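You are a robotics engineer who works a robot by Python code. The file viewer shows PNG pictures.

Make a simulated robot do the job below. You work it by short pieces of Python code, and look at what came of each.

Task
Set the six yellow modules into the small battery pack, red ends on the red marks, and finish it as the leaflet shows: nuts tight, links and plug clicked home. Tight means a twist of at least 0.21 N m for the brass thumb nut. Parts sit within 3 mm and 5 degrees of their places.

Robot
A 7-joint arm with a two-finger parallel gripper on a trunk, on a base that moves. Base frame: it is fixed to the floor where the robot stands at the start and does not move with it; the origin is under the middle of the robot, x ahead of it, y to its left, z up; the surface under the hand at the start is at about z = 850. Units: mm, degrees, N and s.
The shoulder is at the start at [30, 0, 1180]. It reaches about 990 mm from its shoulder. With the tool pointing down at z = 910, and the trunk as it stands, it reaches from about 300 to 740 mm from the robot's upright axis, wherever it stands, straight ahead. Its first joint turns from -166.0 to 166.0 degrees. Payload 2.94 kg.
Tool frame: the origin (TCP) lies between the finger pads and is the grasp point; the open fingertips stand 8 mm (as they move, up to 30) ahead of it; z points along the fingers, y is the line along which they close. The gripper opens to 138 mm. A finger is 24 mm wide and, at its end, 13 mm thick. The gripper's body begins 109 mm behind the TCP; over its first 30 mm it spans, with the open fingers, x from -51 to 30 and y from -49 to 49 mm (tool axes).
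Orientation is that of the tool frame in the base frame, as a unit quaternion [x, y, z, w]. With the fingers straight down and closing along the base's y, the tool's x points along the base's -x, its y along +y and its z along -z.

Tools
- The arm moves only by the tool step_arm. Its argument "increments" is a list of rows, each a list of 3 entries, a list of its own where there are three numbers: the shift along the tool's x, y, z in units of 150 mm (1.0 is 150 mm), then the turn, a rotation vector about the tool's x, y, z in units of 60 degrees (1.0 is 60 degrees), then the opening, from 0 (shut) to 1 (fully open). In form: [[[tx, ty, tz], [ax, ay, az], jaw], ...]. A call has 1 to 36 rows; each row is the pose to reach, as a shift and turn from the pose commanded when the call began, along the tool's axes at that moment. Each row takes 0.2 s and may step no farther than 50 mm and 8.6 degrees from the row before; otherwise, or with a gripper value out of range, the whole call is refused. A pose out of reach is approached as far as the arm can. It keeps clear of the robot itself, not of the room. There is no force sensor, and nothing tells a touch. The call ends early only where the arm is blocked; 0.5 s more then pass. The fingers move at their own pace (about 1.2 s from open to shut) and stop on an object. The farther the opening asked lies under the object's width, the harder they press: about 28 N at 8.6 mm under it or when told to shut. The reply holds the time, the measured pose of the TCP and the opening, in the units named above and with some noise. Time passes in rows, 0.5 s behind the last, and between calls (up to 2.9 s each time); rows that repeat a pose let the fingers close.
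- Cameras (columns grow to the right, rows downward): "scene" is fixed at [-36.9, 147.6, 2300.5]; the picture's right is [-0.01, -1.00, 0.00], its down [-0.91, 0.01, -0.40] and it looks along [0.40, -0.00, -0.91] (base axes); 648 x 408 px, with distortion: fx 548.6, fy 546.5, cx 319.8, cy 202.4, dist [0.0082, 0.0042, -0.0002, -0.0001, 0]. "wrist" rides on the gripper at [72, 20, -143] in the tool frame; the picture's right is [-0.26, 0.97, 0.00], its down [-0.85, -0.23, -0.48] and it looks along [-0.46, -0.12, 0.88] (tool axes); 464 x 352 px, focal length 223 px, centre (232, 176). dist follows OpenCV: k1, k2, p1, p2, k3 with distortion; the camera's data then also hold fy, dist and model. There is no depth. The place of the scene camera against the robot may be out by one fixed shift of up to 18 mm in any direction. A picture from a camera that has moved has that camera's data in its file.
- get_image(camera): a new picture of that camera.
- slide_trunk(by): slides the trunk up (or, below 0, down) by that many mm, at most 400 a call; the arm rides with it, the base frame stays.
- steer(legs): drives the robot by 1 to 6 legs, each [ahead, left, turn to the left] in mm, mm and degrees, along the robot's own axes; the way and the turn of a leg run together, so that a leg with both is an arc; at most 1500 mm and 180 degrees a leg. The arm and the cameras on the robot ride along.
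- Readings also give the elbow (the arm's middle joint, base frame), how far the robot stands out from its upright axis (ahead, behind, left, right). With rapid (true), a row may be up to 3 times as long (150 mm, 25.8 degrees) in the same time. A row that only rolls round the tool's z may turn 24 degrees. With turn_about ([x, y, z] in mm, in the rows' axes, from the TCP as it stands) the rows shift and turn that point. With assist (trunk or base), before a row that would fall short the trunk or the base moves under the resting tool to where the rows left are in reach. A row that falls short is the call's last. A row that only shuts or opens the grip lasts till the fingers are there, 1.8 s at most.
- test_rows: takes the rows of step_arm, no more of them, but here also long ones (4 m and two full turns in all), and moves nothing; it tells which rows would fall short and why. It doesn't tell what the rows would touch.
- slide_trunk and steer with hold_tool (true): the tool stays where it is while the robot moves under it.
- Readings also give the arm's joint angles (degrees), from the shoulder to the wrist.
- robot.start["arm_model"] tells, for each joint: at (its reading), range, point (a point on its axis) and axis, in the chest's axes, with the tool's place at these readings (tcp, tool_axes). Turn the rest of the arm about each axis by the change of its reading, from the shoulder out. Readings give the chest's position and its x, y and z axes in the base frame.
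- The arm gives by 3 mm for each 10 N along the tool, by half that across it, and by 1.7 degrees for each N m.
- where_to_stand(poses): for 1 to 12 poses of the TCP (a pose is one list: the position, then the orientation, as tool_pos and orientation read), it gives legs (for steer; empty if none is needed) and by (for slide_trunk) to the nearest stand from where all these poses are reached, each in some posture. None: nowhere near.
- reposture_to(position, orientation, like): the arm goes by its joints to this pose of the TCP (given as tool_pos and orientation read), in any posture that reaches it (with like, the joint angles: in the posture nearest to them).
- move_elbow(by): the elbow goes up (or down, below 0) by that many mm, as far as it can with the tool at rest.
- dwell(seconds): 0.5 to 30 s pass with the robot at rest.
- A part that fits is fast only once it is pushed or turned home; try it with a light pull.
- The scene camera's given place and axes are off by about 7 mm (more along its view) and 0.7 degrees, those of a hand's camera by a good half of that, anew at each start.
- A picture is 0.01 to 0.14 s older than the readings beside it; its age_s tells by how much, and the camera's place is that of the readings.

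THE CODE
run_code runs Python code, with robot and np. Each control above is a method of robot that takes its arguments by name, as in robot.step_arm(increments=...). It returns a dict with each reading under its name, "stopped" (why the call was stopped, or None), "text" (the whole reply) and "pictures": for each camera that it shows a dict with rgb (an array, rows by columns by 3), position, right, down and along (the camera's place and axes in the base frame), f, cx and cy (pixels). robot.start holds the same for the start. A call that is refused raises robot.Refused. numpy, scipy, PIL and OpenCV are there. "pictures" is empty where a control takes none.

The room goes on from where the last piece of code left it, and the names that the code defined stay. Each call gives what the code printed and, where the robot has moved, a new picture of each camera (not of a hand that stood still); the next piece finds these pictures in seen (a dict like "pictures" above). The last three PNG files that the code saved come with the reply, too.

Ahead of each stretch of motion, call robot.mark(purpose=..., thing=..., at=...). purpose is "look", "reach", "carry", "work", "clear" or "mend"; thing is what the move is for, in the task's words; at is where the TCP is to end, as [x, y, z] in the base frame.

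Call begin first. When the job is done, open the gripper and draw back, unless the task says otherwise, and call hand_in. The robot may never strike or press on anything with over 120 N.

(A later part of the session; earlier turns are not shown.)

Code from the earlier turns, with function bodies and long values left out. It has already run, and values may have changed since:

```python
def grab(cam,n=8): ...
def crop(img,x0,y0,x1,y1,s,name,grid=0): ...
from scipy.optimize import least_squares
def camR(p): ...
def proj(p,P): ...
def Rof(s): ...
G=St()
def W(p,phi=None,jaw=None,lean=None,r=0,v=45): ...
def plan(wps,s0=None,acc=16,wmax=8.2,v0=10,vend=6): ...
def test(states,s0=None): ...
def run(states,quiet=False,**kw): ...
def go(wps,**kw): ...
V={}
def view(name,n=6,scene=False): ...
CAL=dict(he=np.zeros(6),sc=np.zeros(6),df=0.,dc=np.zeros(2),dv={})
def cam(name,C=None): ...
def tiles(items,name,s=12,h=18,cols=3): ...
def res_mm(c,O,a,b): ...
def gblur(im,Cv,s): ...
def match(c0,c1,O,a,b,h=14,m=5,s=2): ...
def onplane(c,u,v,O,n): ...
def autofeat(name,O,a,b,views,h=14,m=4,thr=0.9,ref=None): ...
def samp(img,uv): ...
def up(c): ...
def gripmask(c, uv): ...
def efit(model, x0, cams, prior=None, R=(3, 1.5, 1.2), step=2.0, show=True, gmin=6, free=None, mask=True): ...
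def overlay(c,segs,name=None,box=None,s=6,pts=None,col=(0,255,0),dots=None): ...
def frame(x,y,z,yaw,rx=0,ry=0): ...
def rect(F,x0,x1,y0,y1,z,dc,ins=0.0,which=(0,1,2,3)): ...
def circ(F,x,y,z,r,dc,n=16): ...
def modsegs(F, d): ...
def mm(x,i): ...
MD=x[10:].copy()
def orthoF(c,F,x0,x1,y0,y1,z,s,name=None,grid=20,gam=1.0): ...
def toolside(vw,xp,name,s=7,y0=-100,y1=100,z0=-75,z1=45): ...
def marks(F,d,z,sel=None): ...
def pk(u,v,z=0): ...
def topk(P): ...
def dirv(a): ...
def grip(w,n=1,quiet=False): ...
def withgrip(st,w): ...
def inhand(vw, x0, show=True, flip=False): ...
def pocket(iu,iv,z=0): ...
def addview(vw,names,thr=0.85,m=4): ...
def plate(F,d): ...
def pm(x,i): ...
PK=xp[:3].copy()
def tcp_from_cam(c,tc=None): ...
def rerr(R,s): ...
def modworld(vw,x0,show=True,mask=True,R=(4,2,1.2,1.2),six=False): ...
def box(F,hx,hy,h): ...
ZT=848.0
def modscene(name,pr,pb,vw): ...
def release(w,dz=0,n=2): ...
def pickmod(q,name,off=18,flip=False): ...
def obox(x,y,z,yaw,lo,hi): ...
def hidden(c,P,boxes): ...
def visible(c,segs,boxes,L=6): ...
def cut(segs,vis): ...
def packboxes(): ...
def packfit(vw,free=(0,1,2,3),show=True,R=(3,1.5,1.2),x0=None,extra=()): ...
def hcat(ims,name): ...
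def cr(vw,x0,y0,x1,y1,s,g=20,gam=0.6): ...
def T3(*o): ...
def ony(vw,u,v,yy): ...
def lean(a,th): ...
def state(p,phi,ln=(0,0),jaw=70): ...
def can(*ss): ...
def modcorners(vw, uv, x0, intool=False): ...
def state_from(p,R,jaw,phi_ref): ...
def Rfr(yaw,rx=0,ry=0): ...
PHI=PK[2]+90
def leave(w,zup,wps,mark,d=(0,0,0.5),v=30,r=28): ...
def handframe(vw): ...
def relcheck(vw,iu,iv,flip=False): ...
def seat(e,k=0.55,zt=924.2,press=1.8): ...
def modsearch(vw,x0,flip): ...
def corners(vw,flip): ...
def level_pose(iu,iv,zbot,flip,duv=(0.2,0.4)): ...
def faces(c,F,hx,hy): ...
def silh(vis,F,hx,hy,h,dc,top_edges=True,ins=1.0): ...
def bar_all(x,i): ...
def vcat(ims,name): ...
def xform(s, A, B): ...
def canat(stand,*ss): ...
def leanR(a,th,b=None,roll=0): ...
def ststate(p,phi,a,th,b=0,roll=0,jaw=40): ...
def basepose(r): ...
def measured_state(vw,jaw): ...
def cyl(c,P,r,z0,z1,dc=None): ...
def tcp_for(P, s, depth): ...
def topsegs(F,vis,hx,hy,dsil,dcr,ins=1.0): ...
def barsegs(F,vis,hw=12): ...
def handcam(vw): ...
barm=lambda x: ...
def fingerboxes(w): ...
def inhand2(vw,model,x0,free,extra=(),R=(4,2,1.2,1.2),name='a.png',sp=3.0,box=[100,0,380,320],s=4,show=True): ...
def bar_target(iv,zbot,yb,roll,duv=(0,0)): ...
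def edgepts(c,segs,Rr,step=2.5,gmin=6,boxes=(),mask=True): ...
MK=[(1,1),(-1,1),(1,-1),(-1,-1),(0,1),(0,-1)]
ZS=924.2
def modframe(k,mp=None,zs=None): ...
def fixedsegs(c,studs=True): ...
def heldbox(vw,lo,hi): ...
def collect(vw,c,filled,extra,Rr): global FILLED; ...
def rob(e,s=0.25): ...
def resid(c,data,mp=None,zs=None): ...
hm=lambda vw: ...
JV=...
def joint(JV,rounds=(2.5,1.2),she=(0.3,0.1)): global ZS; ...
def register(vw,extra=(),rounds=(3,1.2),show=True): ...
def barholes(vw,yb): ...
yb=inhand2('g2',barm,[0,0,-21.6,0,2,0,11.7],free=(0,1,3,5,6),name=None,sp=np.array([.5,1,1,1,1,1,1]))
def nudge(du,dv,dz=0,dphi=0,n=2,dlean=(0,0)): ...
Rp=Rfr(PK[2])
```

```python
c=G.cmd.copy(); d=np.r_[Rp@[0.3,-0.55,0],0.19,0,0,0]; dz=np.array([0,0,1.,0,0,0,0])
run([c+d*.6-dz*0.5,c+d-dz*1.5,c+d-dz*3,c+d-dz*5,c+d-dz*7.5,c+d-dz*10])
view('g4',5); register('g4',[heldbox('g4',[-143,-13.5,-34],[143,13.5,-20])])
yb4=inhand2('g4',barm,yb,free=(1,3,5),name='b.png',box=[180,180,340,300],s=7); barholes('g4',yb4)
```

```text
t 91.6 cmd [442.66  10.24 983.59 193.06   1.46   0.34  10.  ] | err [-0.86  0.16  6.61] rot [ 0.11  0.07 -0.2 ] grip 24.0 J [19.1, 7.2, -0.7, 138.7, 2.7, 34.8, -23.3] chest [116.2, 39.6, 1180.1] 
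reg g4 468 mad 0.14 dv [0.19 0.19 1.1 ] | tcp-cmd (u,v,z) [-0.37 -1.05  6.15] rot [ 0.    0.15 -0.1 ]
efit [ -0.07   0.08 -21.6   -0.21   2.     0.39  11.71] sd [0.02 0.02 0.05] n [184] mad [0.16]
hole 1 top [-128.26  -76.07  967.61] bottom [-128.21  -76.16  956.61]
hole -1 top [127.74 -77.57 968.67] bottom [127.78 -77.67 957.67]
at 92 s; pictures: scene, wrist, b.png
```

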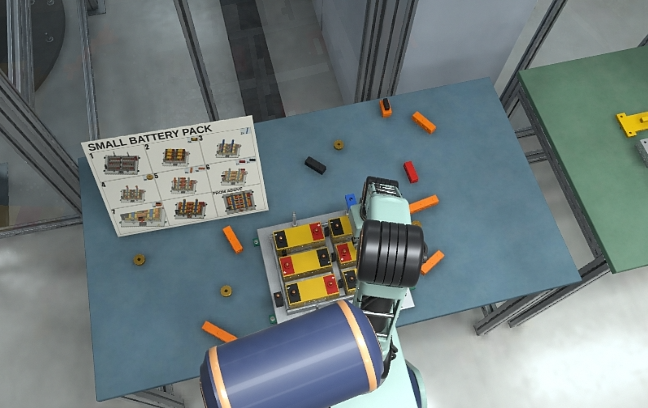

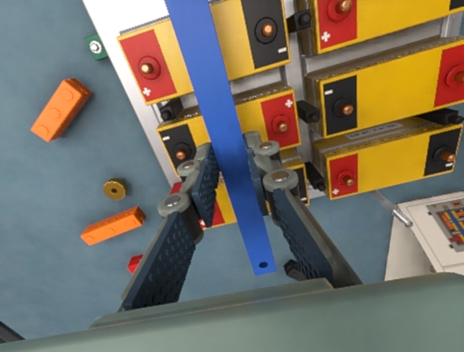

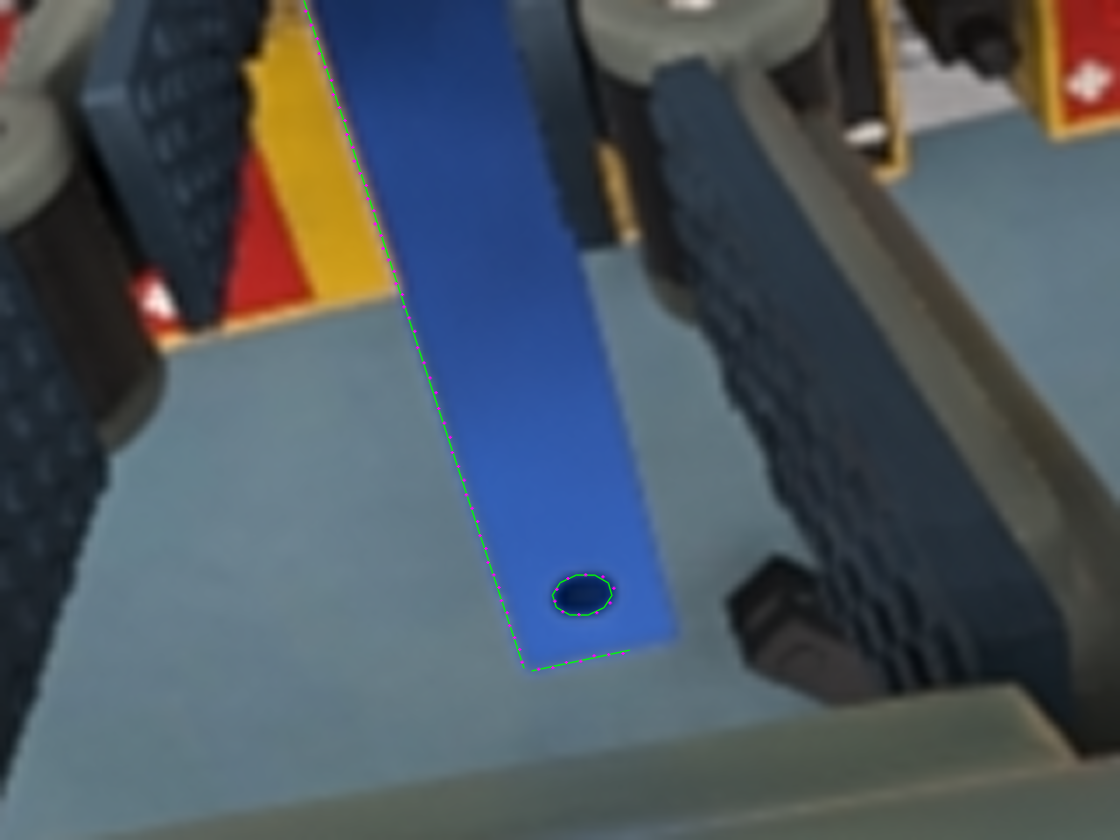

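```python
STUD={}
for (u,v),vws in[((128,-76),['d0','e2','e3','b2','a1','a2']),((128,76),['d2','d4','d5','g2','g3','g4','w0','w1']),((-128,-76),['e2','e3','c2','c3','w0','w1']),((-128,76),['d2','d4','d5','a1','w1'])]:
    cs=[cam(w) for w in vws]
    def md(x,i):
        P=pk(x[0],x[1]); c=cs[i]; d=c['position'][:2]-P[:2]; ang=np.degrees(np.arctan2(-d[1],-d[0]))
        return cyl(c,P,x[2],905,955)+circ(frame(P[0],P[1],0,ang-67.5),0,0,x[3],x[4],None,16)[:6]
    x=efit(md,[u,v,4,957.5,3.3],cs,R=(2,1.2,1.2),prior=lambda x:[(x[4]-3.3)/0.2],step=1.5); STUD[(np.sign(u),np.sign(v))]=x
    if (u,v)==(128,-76): vcat([overlay(cs[i],md(x,i),s=8,dots=G.D[i][:,2:4]) for i in(0,1,2)],'a.png')
V['Sg4']=grab('scene',16)
tiles([('Se0',348.5,201),('Sg4',350,199),('Sg2',350,199),('Se0',293.7,213),('Sg4',293.7,213),('Sw2c',348.5,201)],'b.png',s=22,h=10)
```

```text
efit [128.2  -75.86   3.95 957.33   3.26] sd [0.06 0.04 0.02 0.26 0.18] n [64, 59, 49, 45, 0, 0] mad [0.31, 0.4, 0.13, 0.19, None, None]
efit [128.07  76.24   4.   957.99   3.24] sd [0.04 0.02 0.02 0.17 0.15] n [54, 58, 58, 53, 56, 55, 20, 27] mad [0.44, 0.18, 0.15, 0.32, 0.23, 0.39, 0.29, 0.25]
efit [-128.06  -75.8     3.72  957.02    3.18] sd [0.1  0.05 0.02 0.18 0.18] n [64, 82, 72, 41, 27, 39] mad [0.11, 0.1, 0.1, 0.05, 0.19, 0.34]
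efit [-127.36   76.62    3.85  958.38    3.3 ] sd [0.13 0.05 0.02 0.23 0.17] n [59, 64, 78, 48, 35] mad [0.23, 0.17, 0.21, 0.34, 0.21]
at 92 s; pictures: a.png, b.png
```

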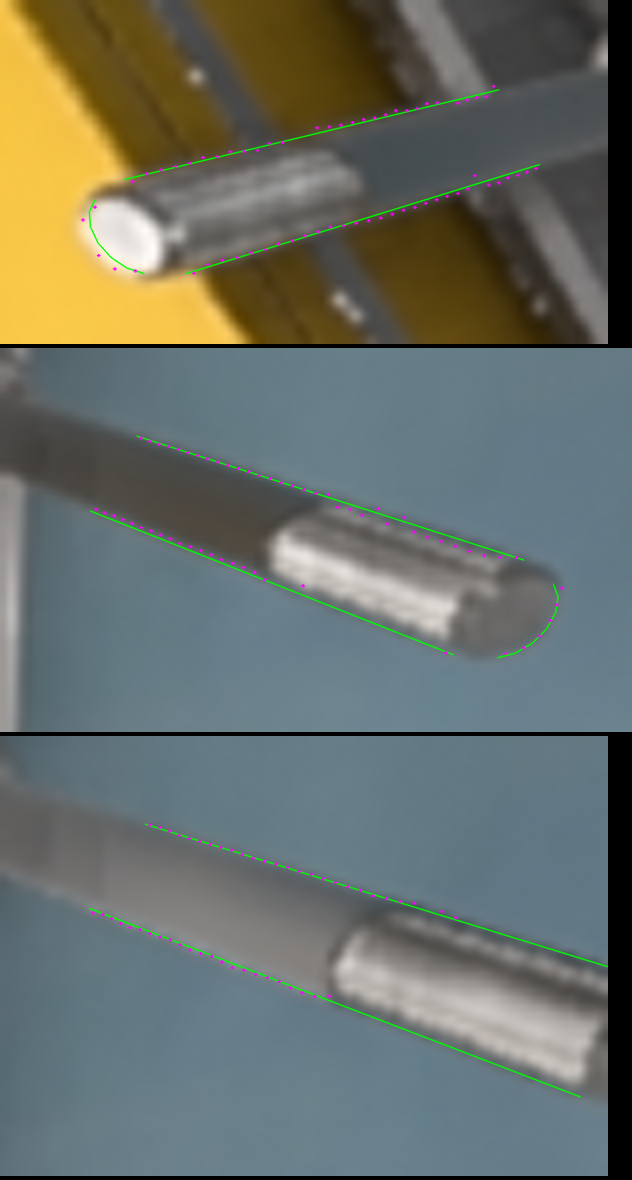

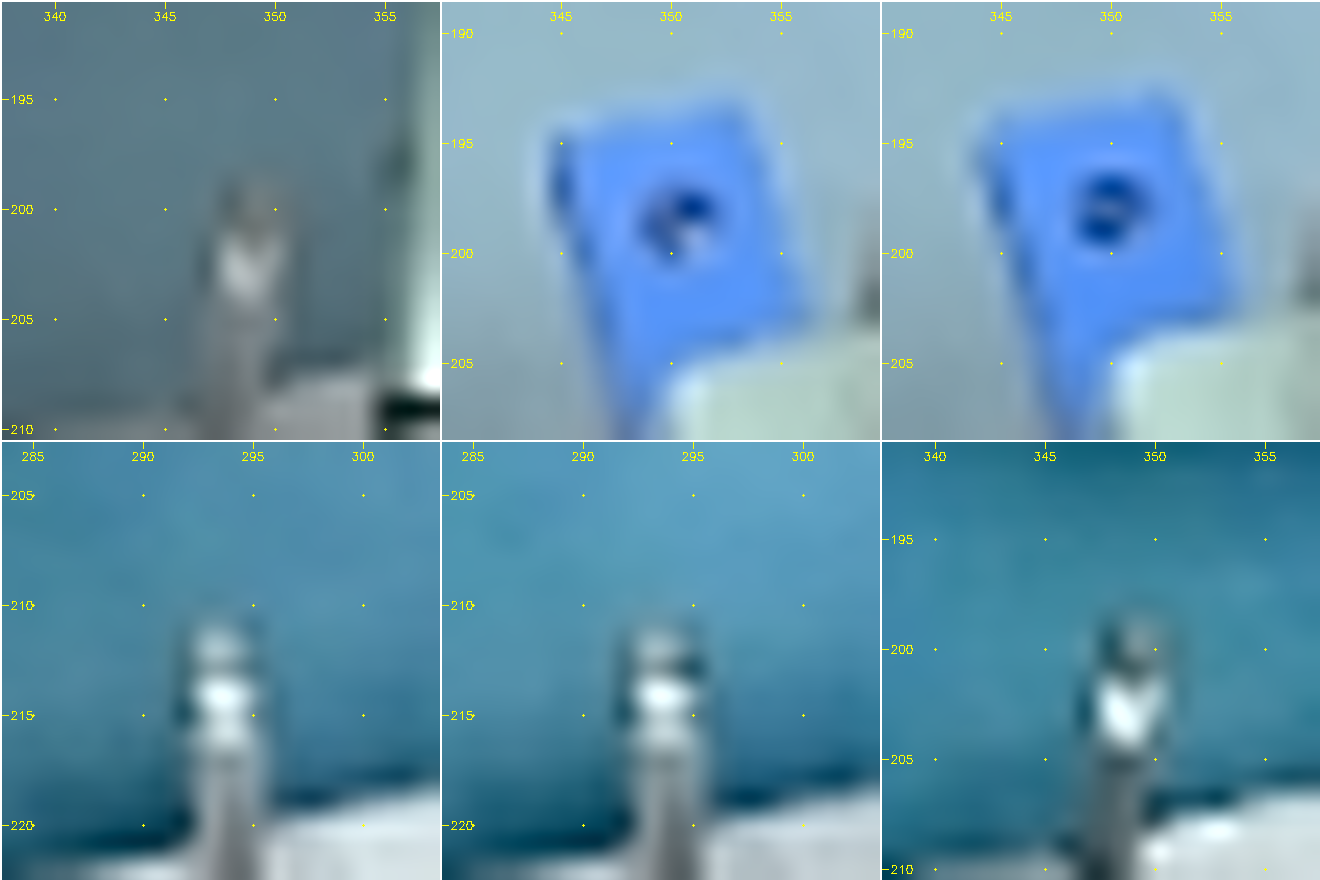

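```python
# local correction of the scene camera from the seated modules, plate and stud tips
cS=cam('Se0'); cs=[cam('Se0'),cam('Sg0' )]
for vw in('Se0','Sg0','Sg4'):
    c=cam(vw); out=[]
    for k in[(1,1),(0,1),(1,-1)]:
        O,yw=modframe(k); x=efit(lambda z,i:modsegs(frame(z[0],z[1],ZS,yw),MD),O[:2],[c],R=(1.5,1.2),step=1.0,show=False); out.append((k,Rp.T@np.r_[x-O[:2],0],len(G.D[0])))
    print(vw,out)
c=cam('Sg4')
def endm(x,i):
    P=pk(x[0],x[1],968.6); F=frame(*P,PK[2]); dc=np.array([-.6,-.4,1])
    return [(F(14,-10,0),F(14,10,0),dc),(F(-8,-12,0),F(12,-12,0),dc),(F(12,12,0),F(-20,12,0),np.array([.3,.5,1]))]+circ(F,0,0,0,4.3,-np.array([.3,.5,1]),8)
x=efit(endm,[127.7,-77.5],[c],R=(1.5,1.2,1.2),step=0.7)
x1=efit(lambda x,i:endm(x,i)[:3],[127.7,-77.5],[c],R=(1.5,1.2,1.2),step=0.7)
overlay(c,endm(x,0),'a.png',s=25,dots=G.D[0][:,2:4])
print(proj(c,pk(128.2,-75.86,957.3)),proj(c,pk(128.07,76.24,957.8)))
```

```text
Se0 [((1, 1), array([-0.64,  0.69,  0.  ]), 95), ((0, 1), array([-0.85,  0.77,  0.  ]), 96), ((1, -1), array([-0.68,  0.42,  0.  ]), 56)]
Sg0 [((1, 1), array([-0.61,  0.69,  0.  ]), 95), ((0, 1), array([-0.83,  0.58,  0.  ]), 96), ((1, -1), array([-0.75,  1.16,  0.  ]), 82)]
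Sg4 [((1, 1), array([-0.61,  0.65,  0.  ]), 95), ((0, 1), array([-0.87,  0.79,  0.  ]), 96), ((1, -1), array([-0.58,  0.56,  0.  ]), 69)]
efit [126.16 -77.31] sd [0.29 0.21] n [41] mad [0.2]
efit [126.22 -77.48] sd [0.31 0.22] n [34] mad [0.19]
[[349.59 199.65]] [[293.79 211.82]]
at 92 s; pictures: a.png
```

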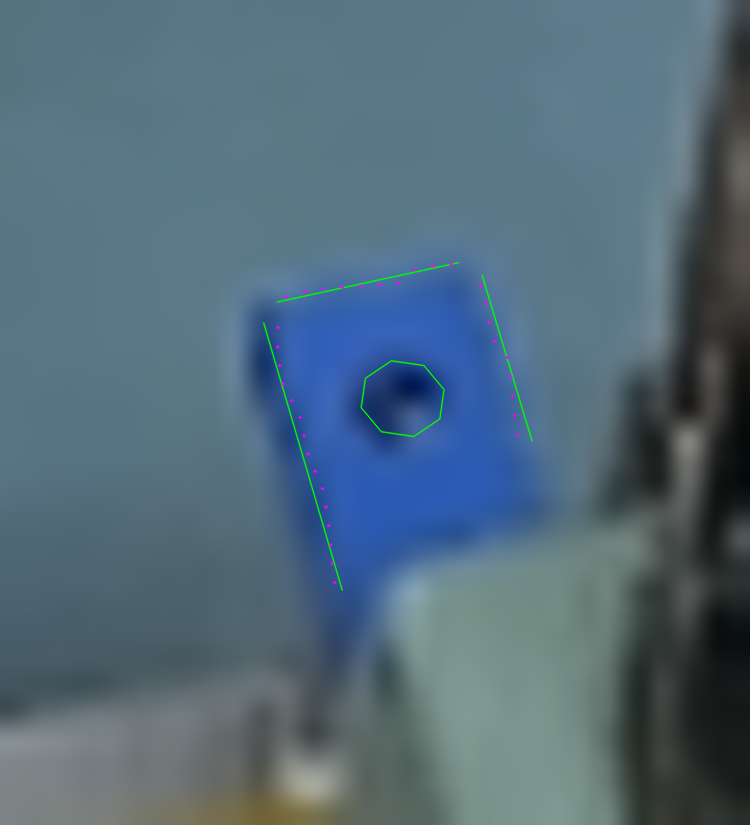

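```python
robot.mark(purpose='mend',thing='blue bar',at=[443.8,10.8,991])
c=G.cmd.copy(); d=np.r_[Rp@[1.15,0.3,0],0.1,0,0,0]
run([c+dz*4,c+dz*7+d*0.2,c+d*.8+dz*8,c+d+dz*7.7])
def barholes(vw,yb):
    a,Rh=handframe(vw); F=frame(*yb[:6]); o=[]
    for h in(1,-1): o.append(topk(a+Rh@F(128*h,0,-12))); print('hole',h,'top',topk(a+Rh@F(128*h,0,0)),'bottom',o[-1])
    return o
hb=lambda vw:[heldbox(vw,[-143,-13.5,-34],[145,13.5,-19])]
view('g5',5); register('g5',hb('g5'))
yb=inhand2('g5',barm,[1.3,0,-20.6,0,1,0.2,11.8],free=(1,3,5,6),name=None); barholes('g5',yb)
```

```text
t 92.8 cmd [443.71  10.79 991.29 193.16   1.46   0.34  10.  ] | err [-0.61 -0.89 -1.09] rot [-0.02  0.17 -0.06] grip 24.0 J [19.0, 7.0, -0.6, 138.7, 2.7, 35.0, -23.4] chest [115.6, 39.9, 1179.0] 
reg g5 472 mad 0.12 dv [0.22 0.18 0.66] | tcp-cmd (u,v,z) [-0.42 -0.68 -1.24] rot [0.09 0.09 0.07]
efit [  1.3   -0.03 -20.6   -0.23   1.     0.5   11.71] sd [0.03 0.02 0.05 0.02] n [182] mad [0.14]
hole 1 top [-128.5   -75.84  968.56] bottom [-128.42  -75.72  956.57]
hole -1 top [127.49 -76.24 970.35] bottom [127.58 -76.12 958.35]
at 93 s; pictures: scene, wrist
```

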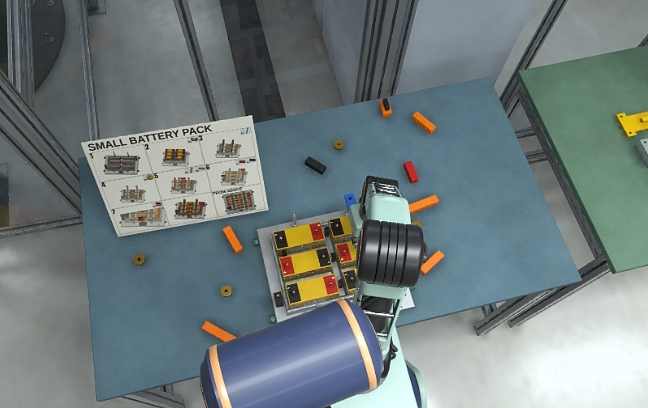

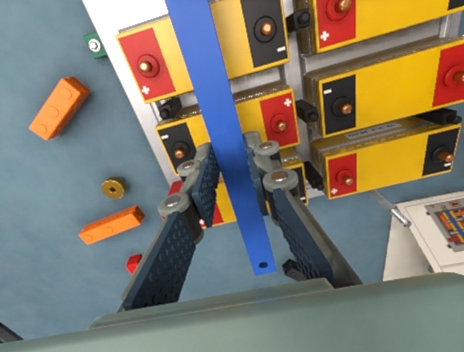

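```python
robot.mark(purpose='carry',thing='blue bar',at=[443.9,10.8,956.5])
c=G.cmd.copy(); d=np.r_[Rp@[0.2,0.05,0],0.0,0,0,0]
run([c+d-dz*1,c+d-dz*2.5,c+d-dz*4.5,c+d-dz*7])
view('g6',4); register('g6',hb('g6'))
yb6=inhand2('g6',barm,yb,free=(1,3,5),name='b.png',box=[180,180,340,300],s=7); barholes('g6',yb6)
```

```text
t 94.1 cmd [443.89  10.89 984.29 193.16   1.46   0.34  10.  ] | err [-1.39  0.01  1.01] rot [ 0.11  0.07 -0.06] grip 24.0 J [19.1, 7.9, -0.6, 139.0, 2.9, 33.7, -23.7] chest [115.7, 39.9, 1179.0] 
reg g6 457 mad 0.15 dv [-0.17  0.55 -0.21] | tcp-cmd (u,v,z) [-0.8  -0.97 -0.52] rot [0.08 0.11 0.14]
efit [  1.3   -0.03 -20.6   -0.23   1.     0.5   11.71] sd [0.02 0.02 0.05] n [183] mad [0.13]
hole 1 top [-128.69  -76.25  962.31] bottom [-128.6   -76.13  950.31]
hole -1 top [127.31 -76.32 964.04] bottom [127.39 -76.2  952.04]
at 94 s; pictures: scene, wrist, b.png
```

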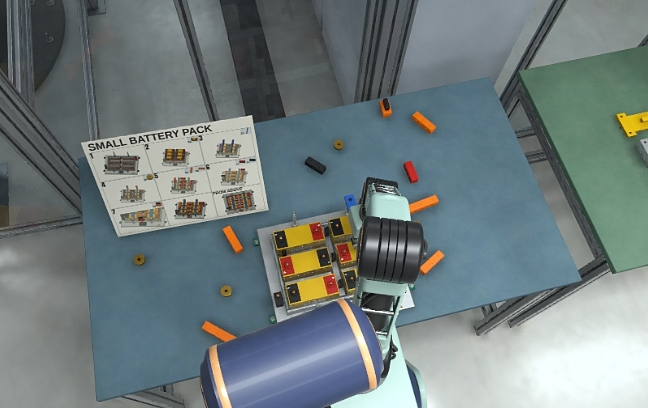

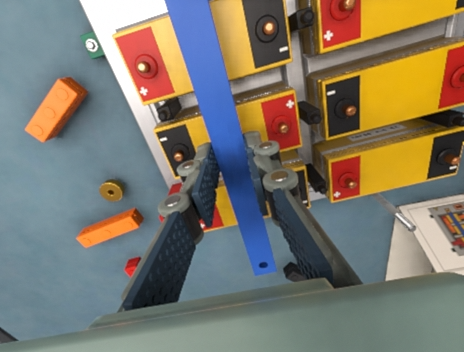

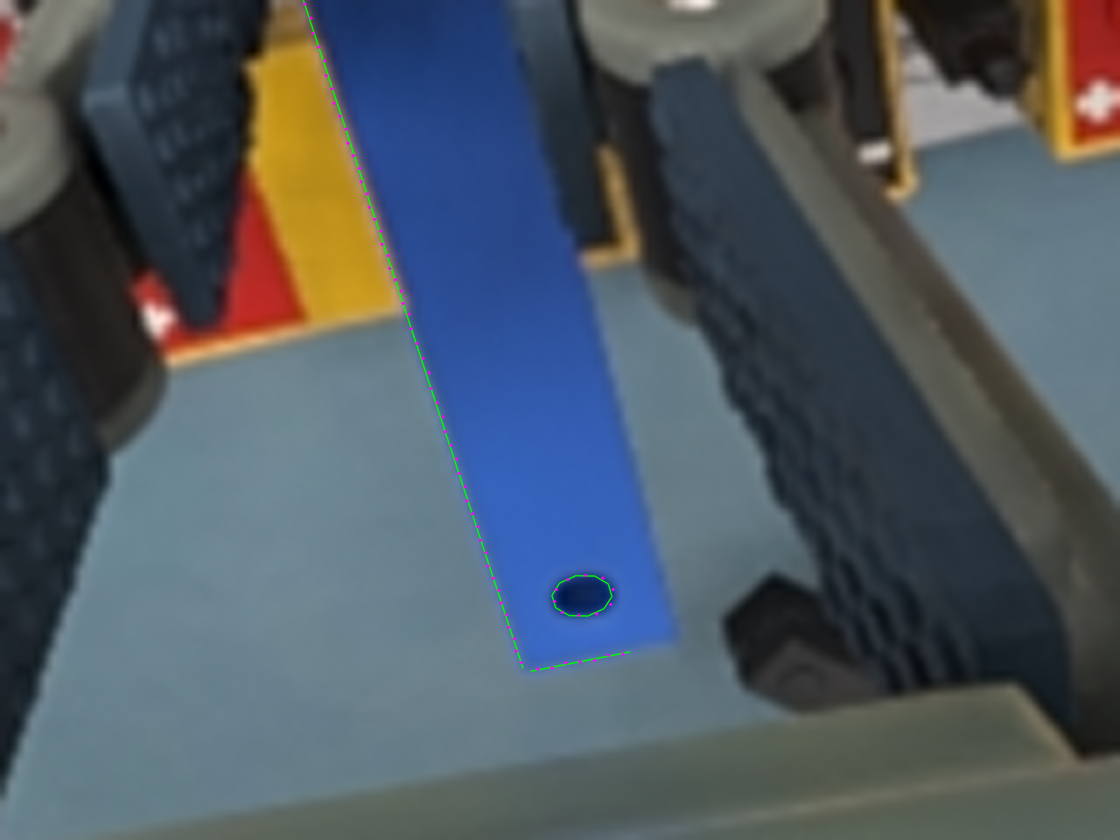

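```python
c=G.cmd.copy()
r=go([W([c[0]+0.2,c[1]+0.3,c[2]-27.8],v=9)],v0=5,vend=4)
view('g7',4); register('g7',hb('g7'))
yb7=inhand2('g7',barm,yb,free=(1,3,5),name='b.png',box=[180,180,340,300],s=7); barholes('g7',yb7)
```

```text
t 95.3 cmd [444.09  11.19 956.49 193.16   1.46   0.34  10.  ] | err [-1.09  0.31  1.01] rot [0.11 0.07 0.17] grip 24.0 J [19.0, 12.6, -0.5, 140.0, 3.2, 28.1, -23.9] chest [115.7, 39.7, 1179.0] 
reg g7 418 mad 0.15 dv [1.3  0.01 0.42] | tcp-cmd (u,v,z) [-0.48 -0.33 -0.9 ] rot [0.   0.13 0.18]
efit [  1.3   -0.04 -20.6   -0.25   1.     0.38  11.71] sd [0.02 0.02 0.09] n [177] mad [0.15]
hole 1 top [-128.12  -75.43  934.44] bottom [-128.07  -75.32  922.44]
hole -1 top [127.88 -75.41 935.55] bottom [127.93 -75.3  923.55]
at 95 s; pictures: scene, wrist, b.png
```

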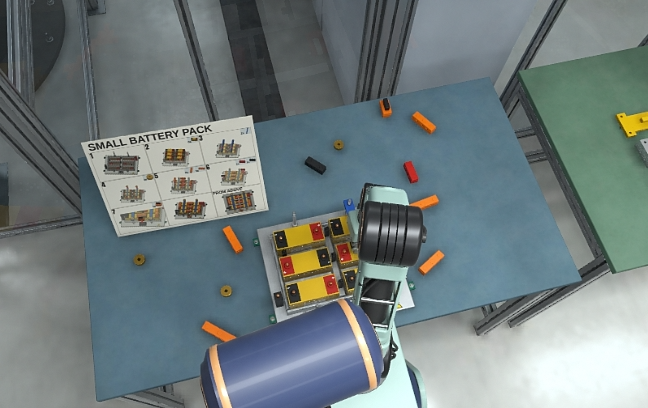

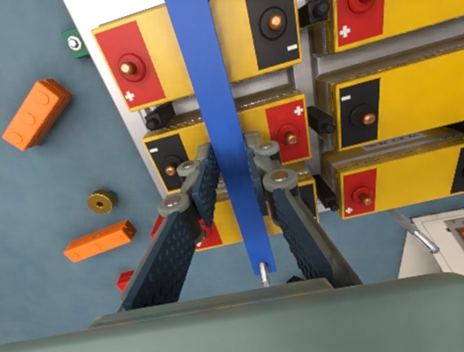

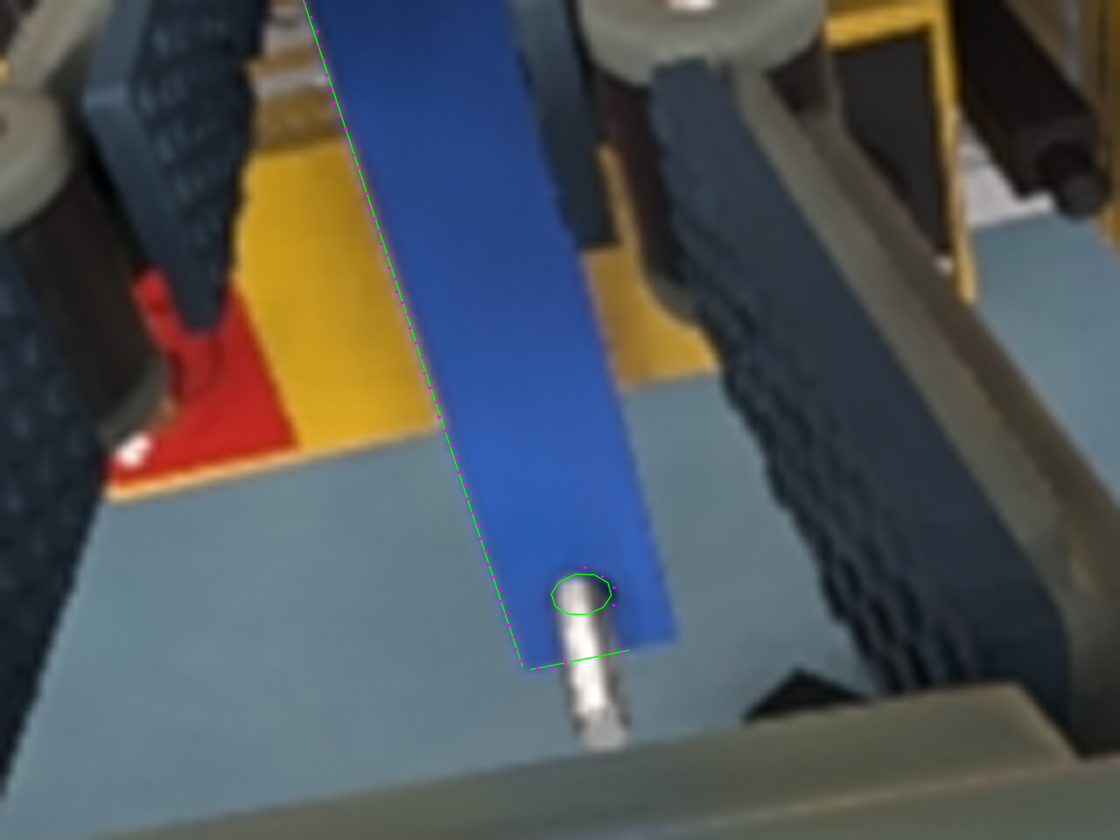

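```python
a2=PHI-1.75
def bar2_state(v,th,roll,jaw=44,clear=0.8):
    s=ststate([0,0,0],a2,a2+180,th,a2+90,roll,jaw); R=Rof(s)
    pts=np.array([[x,sg*y,z] for x in(-12,12) for sg in(1,-1) for y,z in[(jaw/2,29.9),(jaw/2+11,29.9)]])@R.T
    z=ZT+clear-pts[:,2].min()
    # pad centre line at the bar's mid height lies over the bar's axis
    P=pk(447.8+(v-141)*np.tan(np.radians(1.75)),v,854); yv=R[:,1]; n=dirv(a2-90)
    p=np.array([P[0],P[1],z]); p+=n*((P-p)@yv)/(n@yv); s[:3]=p; return s
def wristpt(s): return topk(s[:3]-272*Rof(s)[:,2])
pre=state(pk(330,-40,985),PHI+20,lean(a2+180,18))
for v,th in[(200,30),(215,32),(230,35)]:
    for ro in(4,5,6,7,8):
        s=bar2_state(v,th,ro); h=s.copy(); h[2]+=25; m=s.copy(); m[:3]+=Rp@[-8,-130,50]
        t=can(pre,m,h,s); print(v,th,ro,topk(s[:3]),wristpt(s),t[:70])
        if 'every' in t: break
```

```text
200 30 4 [447.58 200.06 882.92] [ 427.     64.63 1117.9 ] every row is in reach
215 32 4 [448.05 215.06 882.74] [ 427.57   71.48 1112.85] every row is in reach
230 35 4 [448.53 230.06 882.4 ] [ 428.23   74.6  1104.67] every row is in reach
at 95 s; pictures: scene, wrist
```

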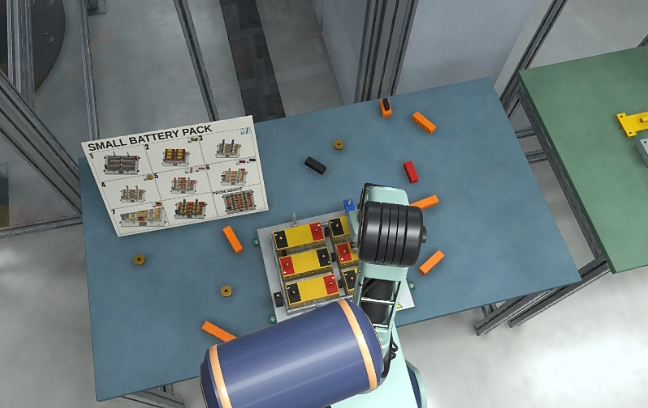

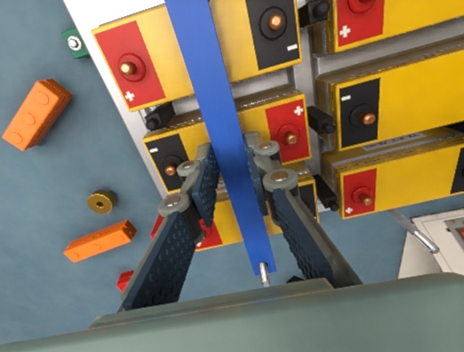

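```python
s2=bar2_state(225,34,4.5); m=s2.copy(); m[:3]+=Rp@[-8,-125,50]
st=leave(44,1000,[W(pk(330,-20,990),PHI+16,44,lean(a2+180,22),r=70),W(m[:3],m[3],lean=m[4:6])],('blue bar','reach','blue bar',s2[:3]),d=(0,0,0.5),v=25,r=22)
for s in st: 
    R=Rof(s); print(topk(s[:3]),s[3:6],'wrist',wristpt(s),'cam',topk(s[:3]+R@[72,20,-143]))
```

```text
16 rows: every row is in reach
[  1.71 -75.66 974.76] [193.16   1.46   0.34] wrist [   1.71  -82.78 1246.67] cam [ -70.32  -59.51 1118.23]
[ 13.11 -73.73 998.98] [190.59   2.16   0.48] wrist [  13.    -84.23 1270.78] cam [ -58.01  -56.15 1142.73]
[ 45.96 -68.16 998.65] [183.18   4.17   0.88] wrist [  45.53  -88.37 1269.9 ] cam [ -21.76  -46.79 1143.53]
[ 79.95 -62.4  997.62] [175.51   6.25   1.29] wrist [  79.19  -92.64 1267.93] cam [  16.95  -37.73 1144.09]
[113.94 -56.63 996.58] [167.83   8.34   1.7 ] wrist [ 112.86  -96.86 1265.59] cam [  56.76  -29.5  1145.  ]
[147.93 -50.87 995.55] [160.16  10.42   2.11] wrist [ 146.52 -101.03 1262.88] cam [  97.59  -22.26 1146.14]
[181.93 -45.11 994.51] [152.49  12.5    2.53] wrist [ 180.19 -105.13 1259.8 ] cam [ 139.3   -16.13 1147.4 ]
[215.92 -39.34 993.48] [144.82  14.58   2.94] wrist [ 213.86 -109.14 1256.36] cam [ 181.76  -11.21 1148.64]
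[249.91 -33.58 992.44] [137.15  16.67   3.35] wrist [ 247.53 -113.06 1252.56] cam [ 224.8    -7.58 1149.69]
[283.96 -27.61 991.3 ] [129.49  18.76   3.76] wrist [ 281.23 -116.73 1248.27] cam [ 268.29   -5.11 1150.3 ]
[319.85 -14.5  986.48] [121.97  21.36   4.  ] wrist [ 315.48 -115.13 1239.14] cam [ 312.93    1.91 1146.84]
[355.35   9.84 975.66] [115.49  24.59   3.91] wrist [ 347.27 -104.4  1222.37] cam [ 354.66   17.47 1136.83]
[385.    39.98 961.42] [110.9   27.85   3.56] wrist [ 372.09  -87.4  1201.4 ] cam [ 387.34   38.32 1122.74]
[412.42  69.89 947.17] [106.82  30.98   3.19] wrist [ 394.77  -69.7  1179.96] cam [ 417.05   59.   1108.09]
[431.28  90.45 937.37] [104.02  33.14   2.93] wrist [ 410.43  -57.29 1164.8 ] cam [ 437.44   73.05 1097.66]
[440.1  100.07 932.79] [102.71  34.15   2.8 ] wrist [ 417.77  -51.42 1157.59] cam [ 446.96   79.58 1092.68]
at 96 s; pictures: scene, wrist
```

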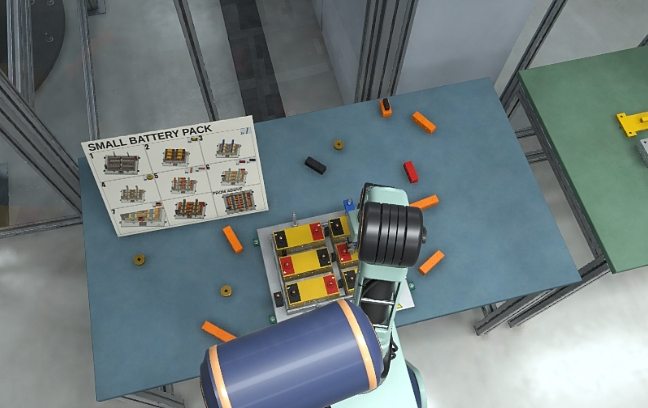

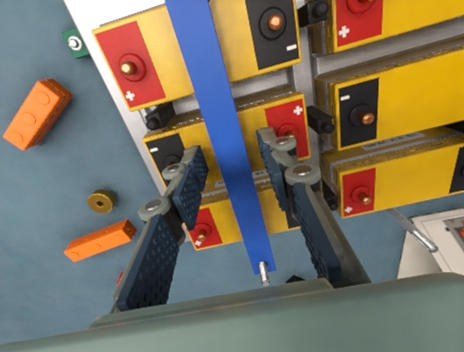

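```python
run(st); view('h0',5,True)
c=cam('h0'); B2=pk(451.7,269); fv=faces(c,frame(*B2[:2],859.5,a2),142,12)
qb=efit(lambda x,i:barsegs(frame(*x),fv,11.8),[*B2[:2],859.5,a2],[c],R=(4,2,1.2),free=(0,1,3)); print(topk(qb[:3]),qb[3]-PHI)
overlay(c,barsegs(frame(*qb),fv),'a.png',box=[0,0,464,352],s=3,dots=G.D[0][:,2:4])
crop(V['Sh0']['rgb'],200,40,400,240,5,'b.png',20); print(G.last['elbow'],topk(G.last['elbow']))
```

```text
t 99.9 cmd [831.34 281.57 932.79 102.71  34.15   2.8   44.  ] | err [ 1.06  0.33 -0.09] rot [-0.02  0.06 -0.19] grip 44.4 J [4.5, 77.9, -1.5, 28.2, 36.9, 75.9, 74.3] chest [115.7, 39.9, 1179.0] 
efit [802.56 450.51 859.5  101.98] sd [0.07 0.1  0.05] n [165] mad [0.39]
[450.31 271.14 859.5 ] -1.1020684913790006
[501.6, 87.9, 1223.1] [  75.09  -13.96 1223.1 ]
at 100 s; pictures: scene, wrist, a.png, b.png
```

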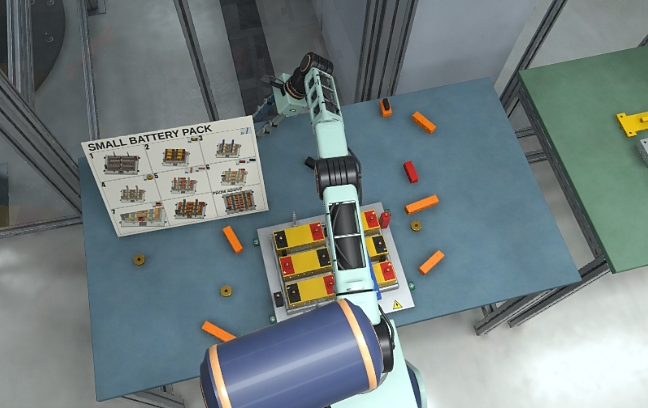

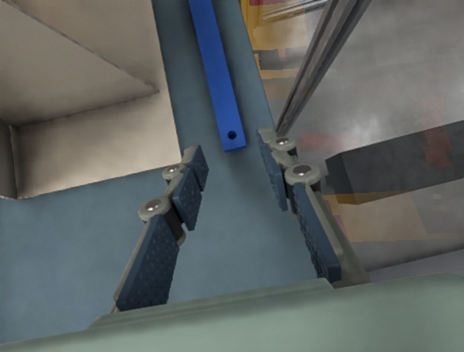

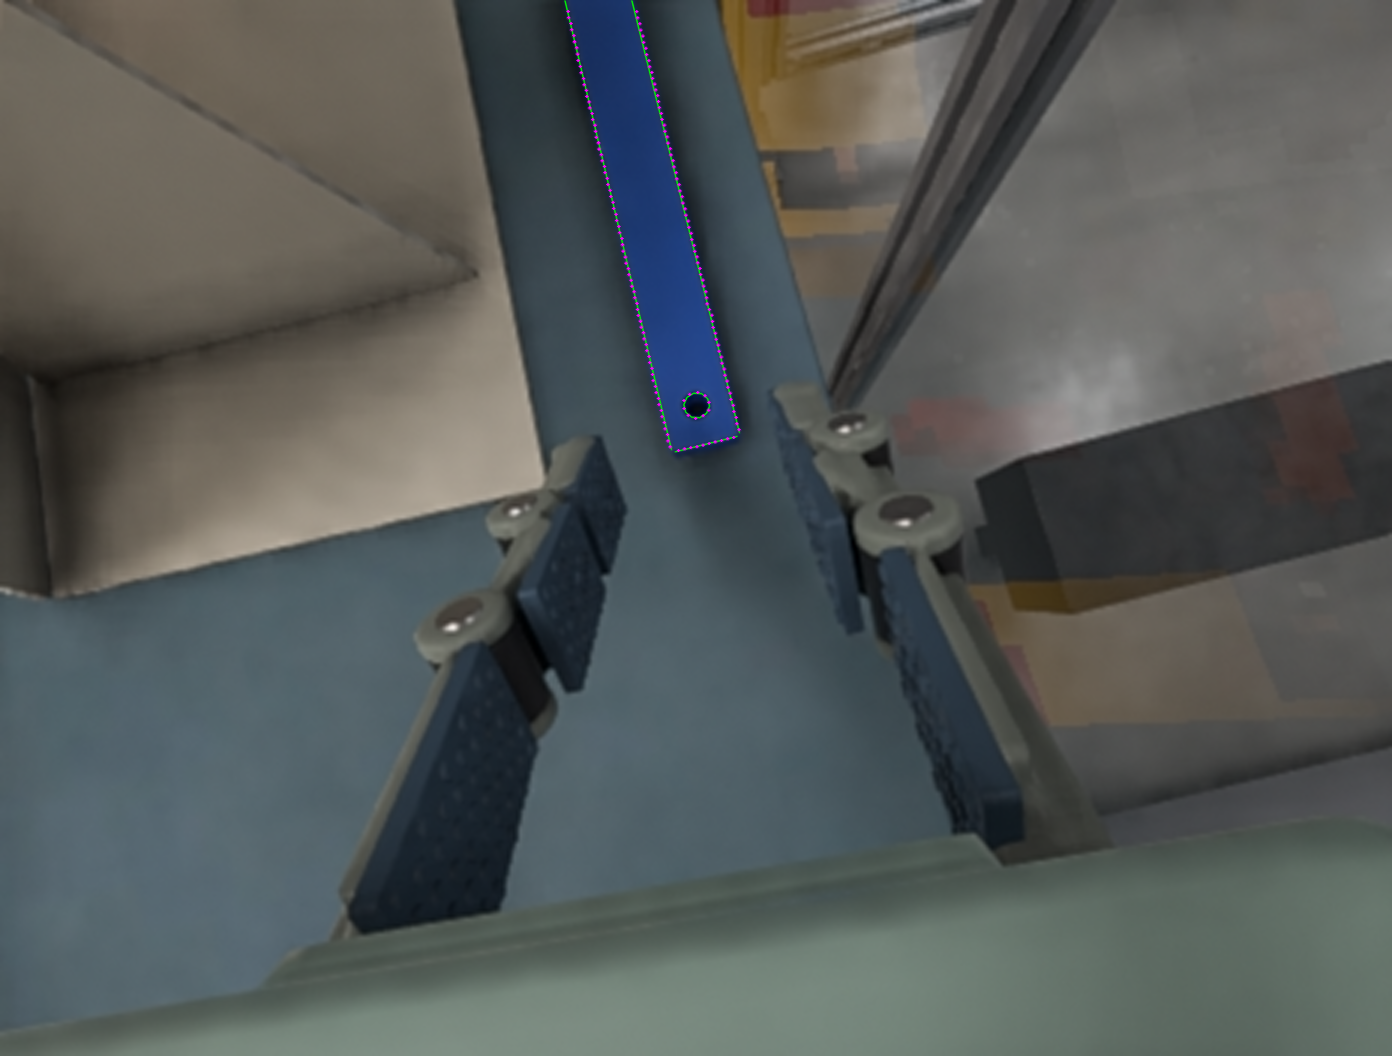

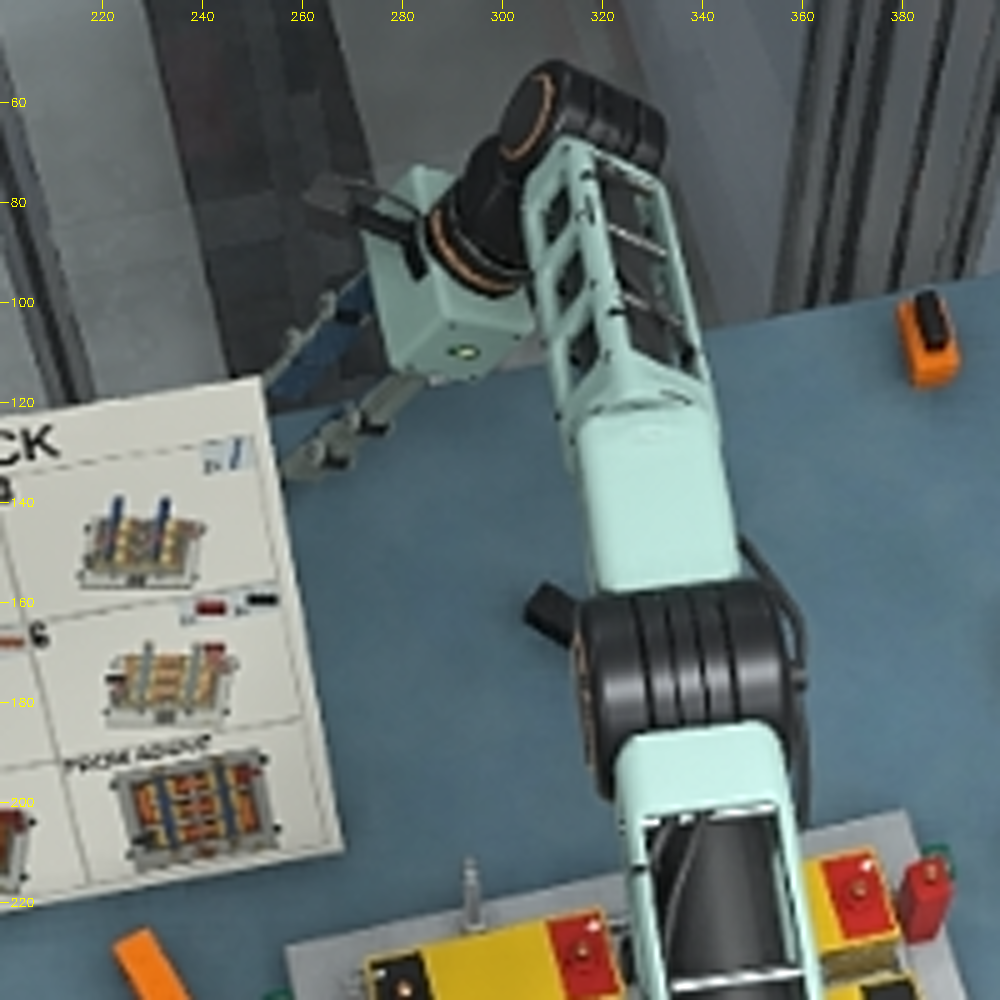

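```python
a2=PHI-1.15
def bar2_state(v,th,roll,jaw=44,clear=0.6):
    s=ststate([0,0,0],a2,a2+180,th,a2+90,roll,jaw); R=Rof(s)
    pts=np.array([[x,sg*y,z] for x in(-12,12) for sg in(1,-1) for y,z in[(jaw/2,29.9),(jaw/2+11,29.5)]])@R.T
    z=ZT+clear-pts[:,2].min()
    P=pk(447.8+(v-143)*np.tan(np.radians(1.15)),v,854); yv=R[:,1]; n=dirv(a2-90)
    p=np.array([P[0],P[1],z]); p+=n*((P-p)@yv)/(n@yv); s[:3]=p; return s
s2=bar2_state(222,34,4.2,38); print(topk(s2[:3]),wristpt(s2))
robot.mark(purpose='reach',thing='blue bar',at=s2[:3].tolist())
st=plan([W(s2[:3]+Rp@[-1,-10,24],s2[3],38,s2[4:6],r=20,v=30),W(s2[:3],v=9)],vend=3); t=test(st); assert 'every row' in t['text']
run(withgrip(st,10)); view('h1',5,True)
crop(V['h1']['rgb'],0,0,464,352,3,'a.png',20); crop(V['Sh1']['rgb'],200,40,400,240,5,'b.png',20)
```

```text
[447.34 222.04 881.88] [ 427.77   70.3  1106.77]
7 rows: every row is in reach
t 102.4 cmd [810.78 402.02 881.88 103.21  34.06   3.42  10.  ] | err [-2.28  0.28  0.62] rot [ 0.16  0.08 -0.1 ] grip 24.4 J [-5.0, 90.1, -0.1, 11.6, 35.3, 74.2, 85.0] chest [115.5, 39.8, 1179.3]
at 102 s; pictures: scene, wrist, a.png, b.png
```

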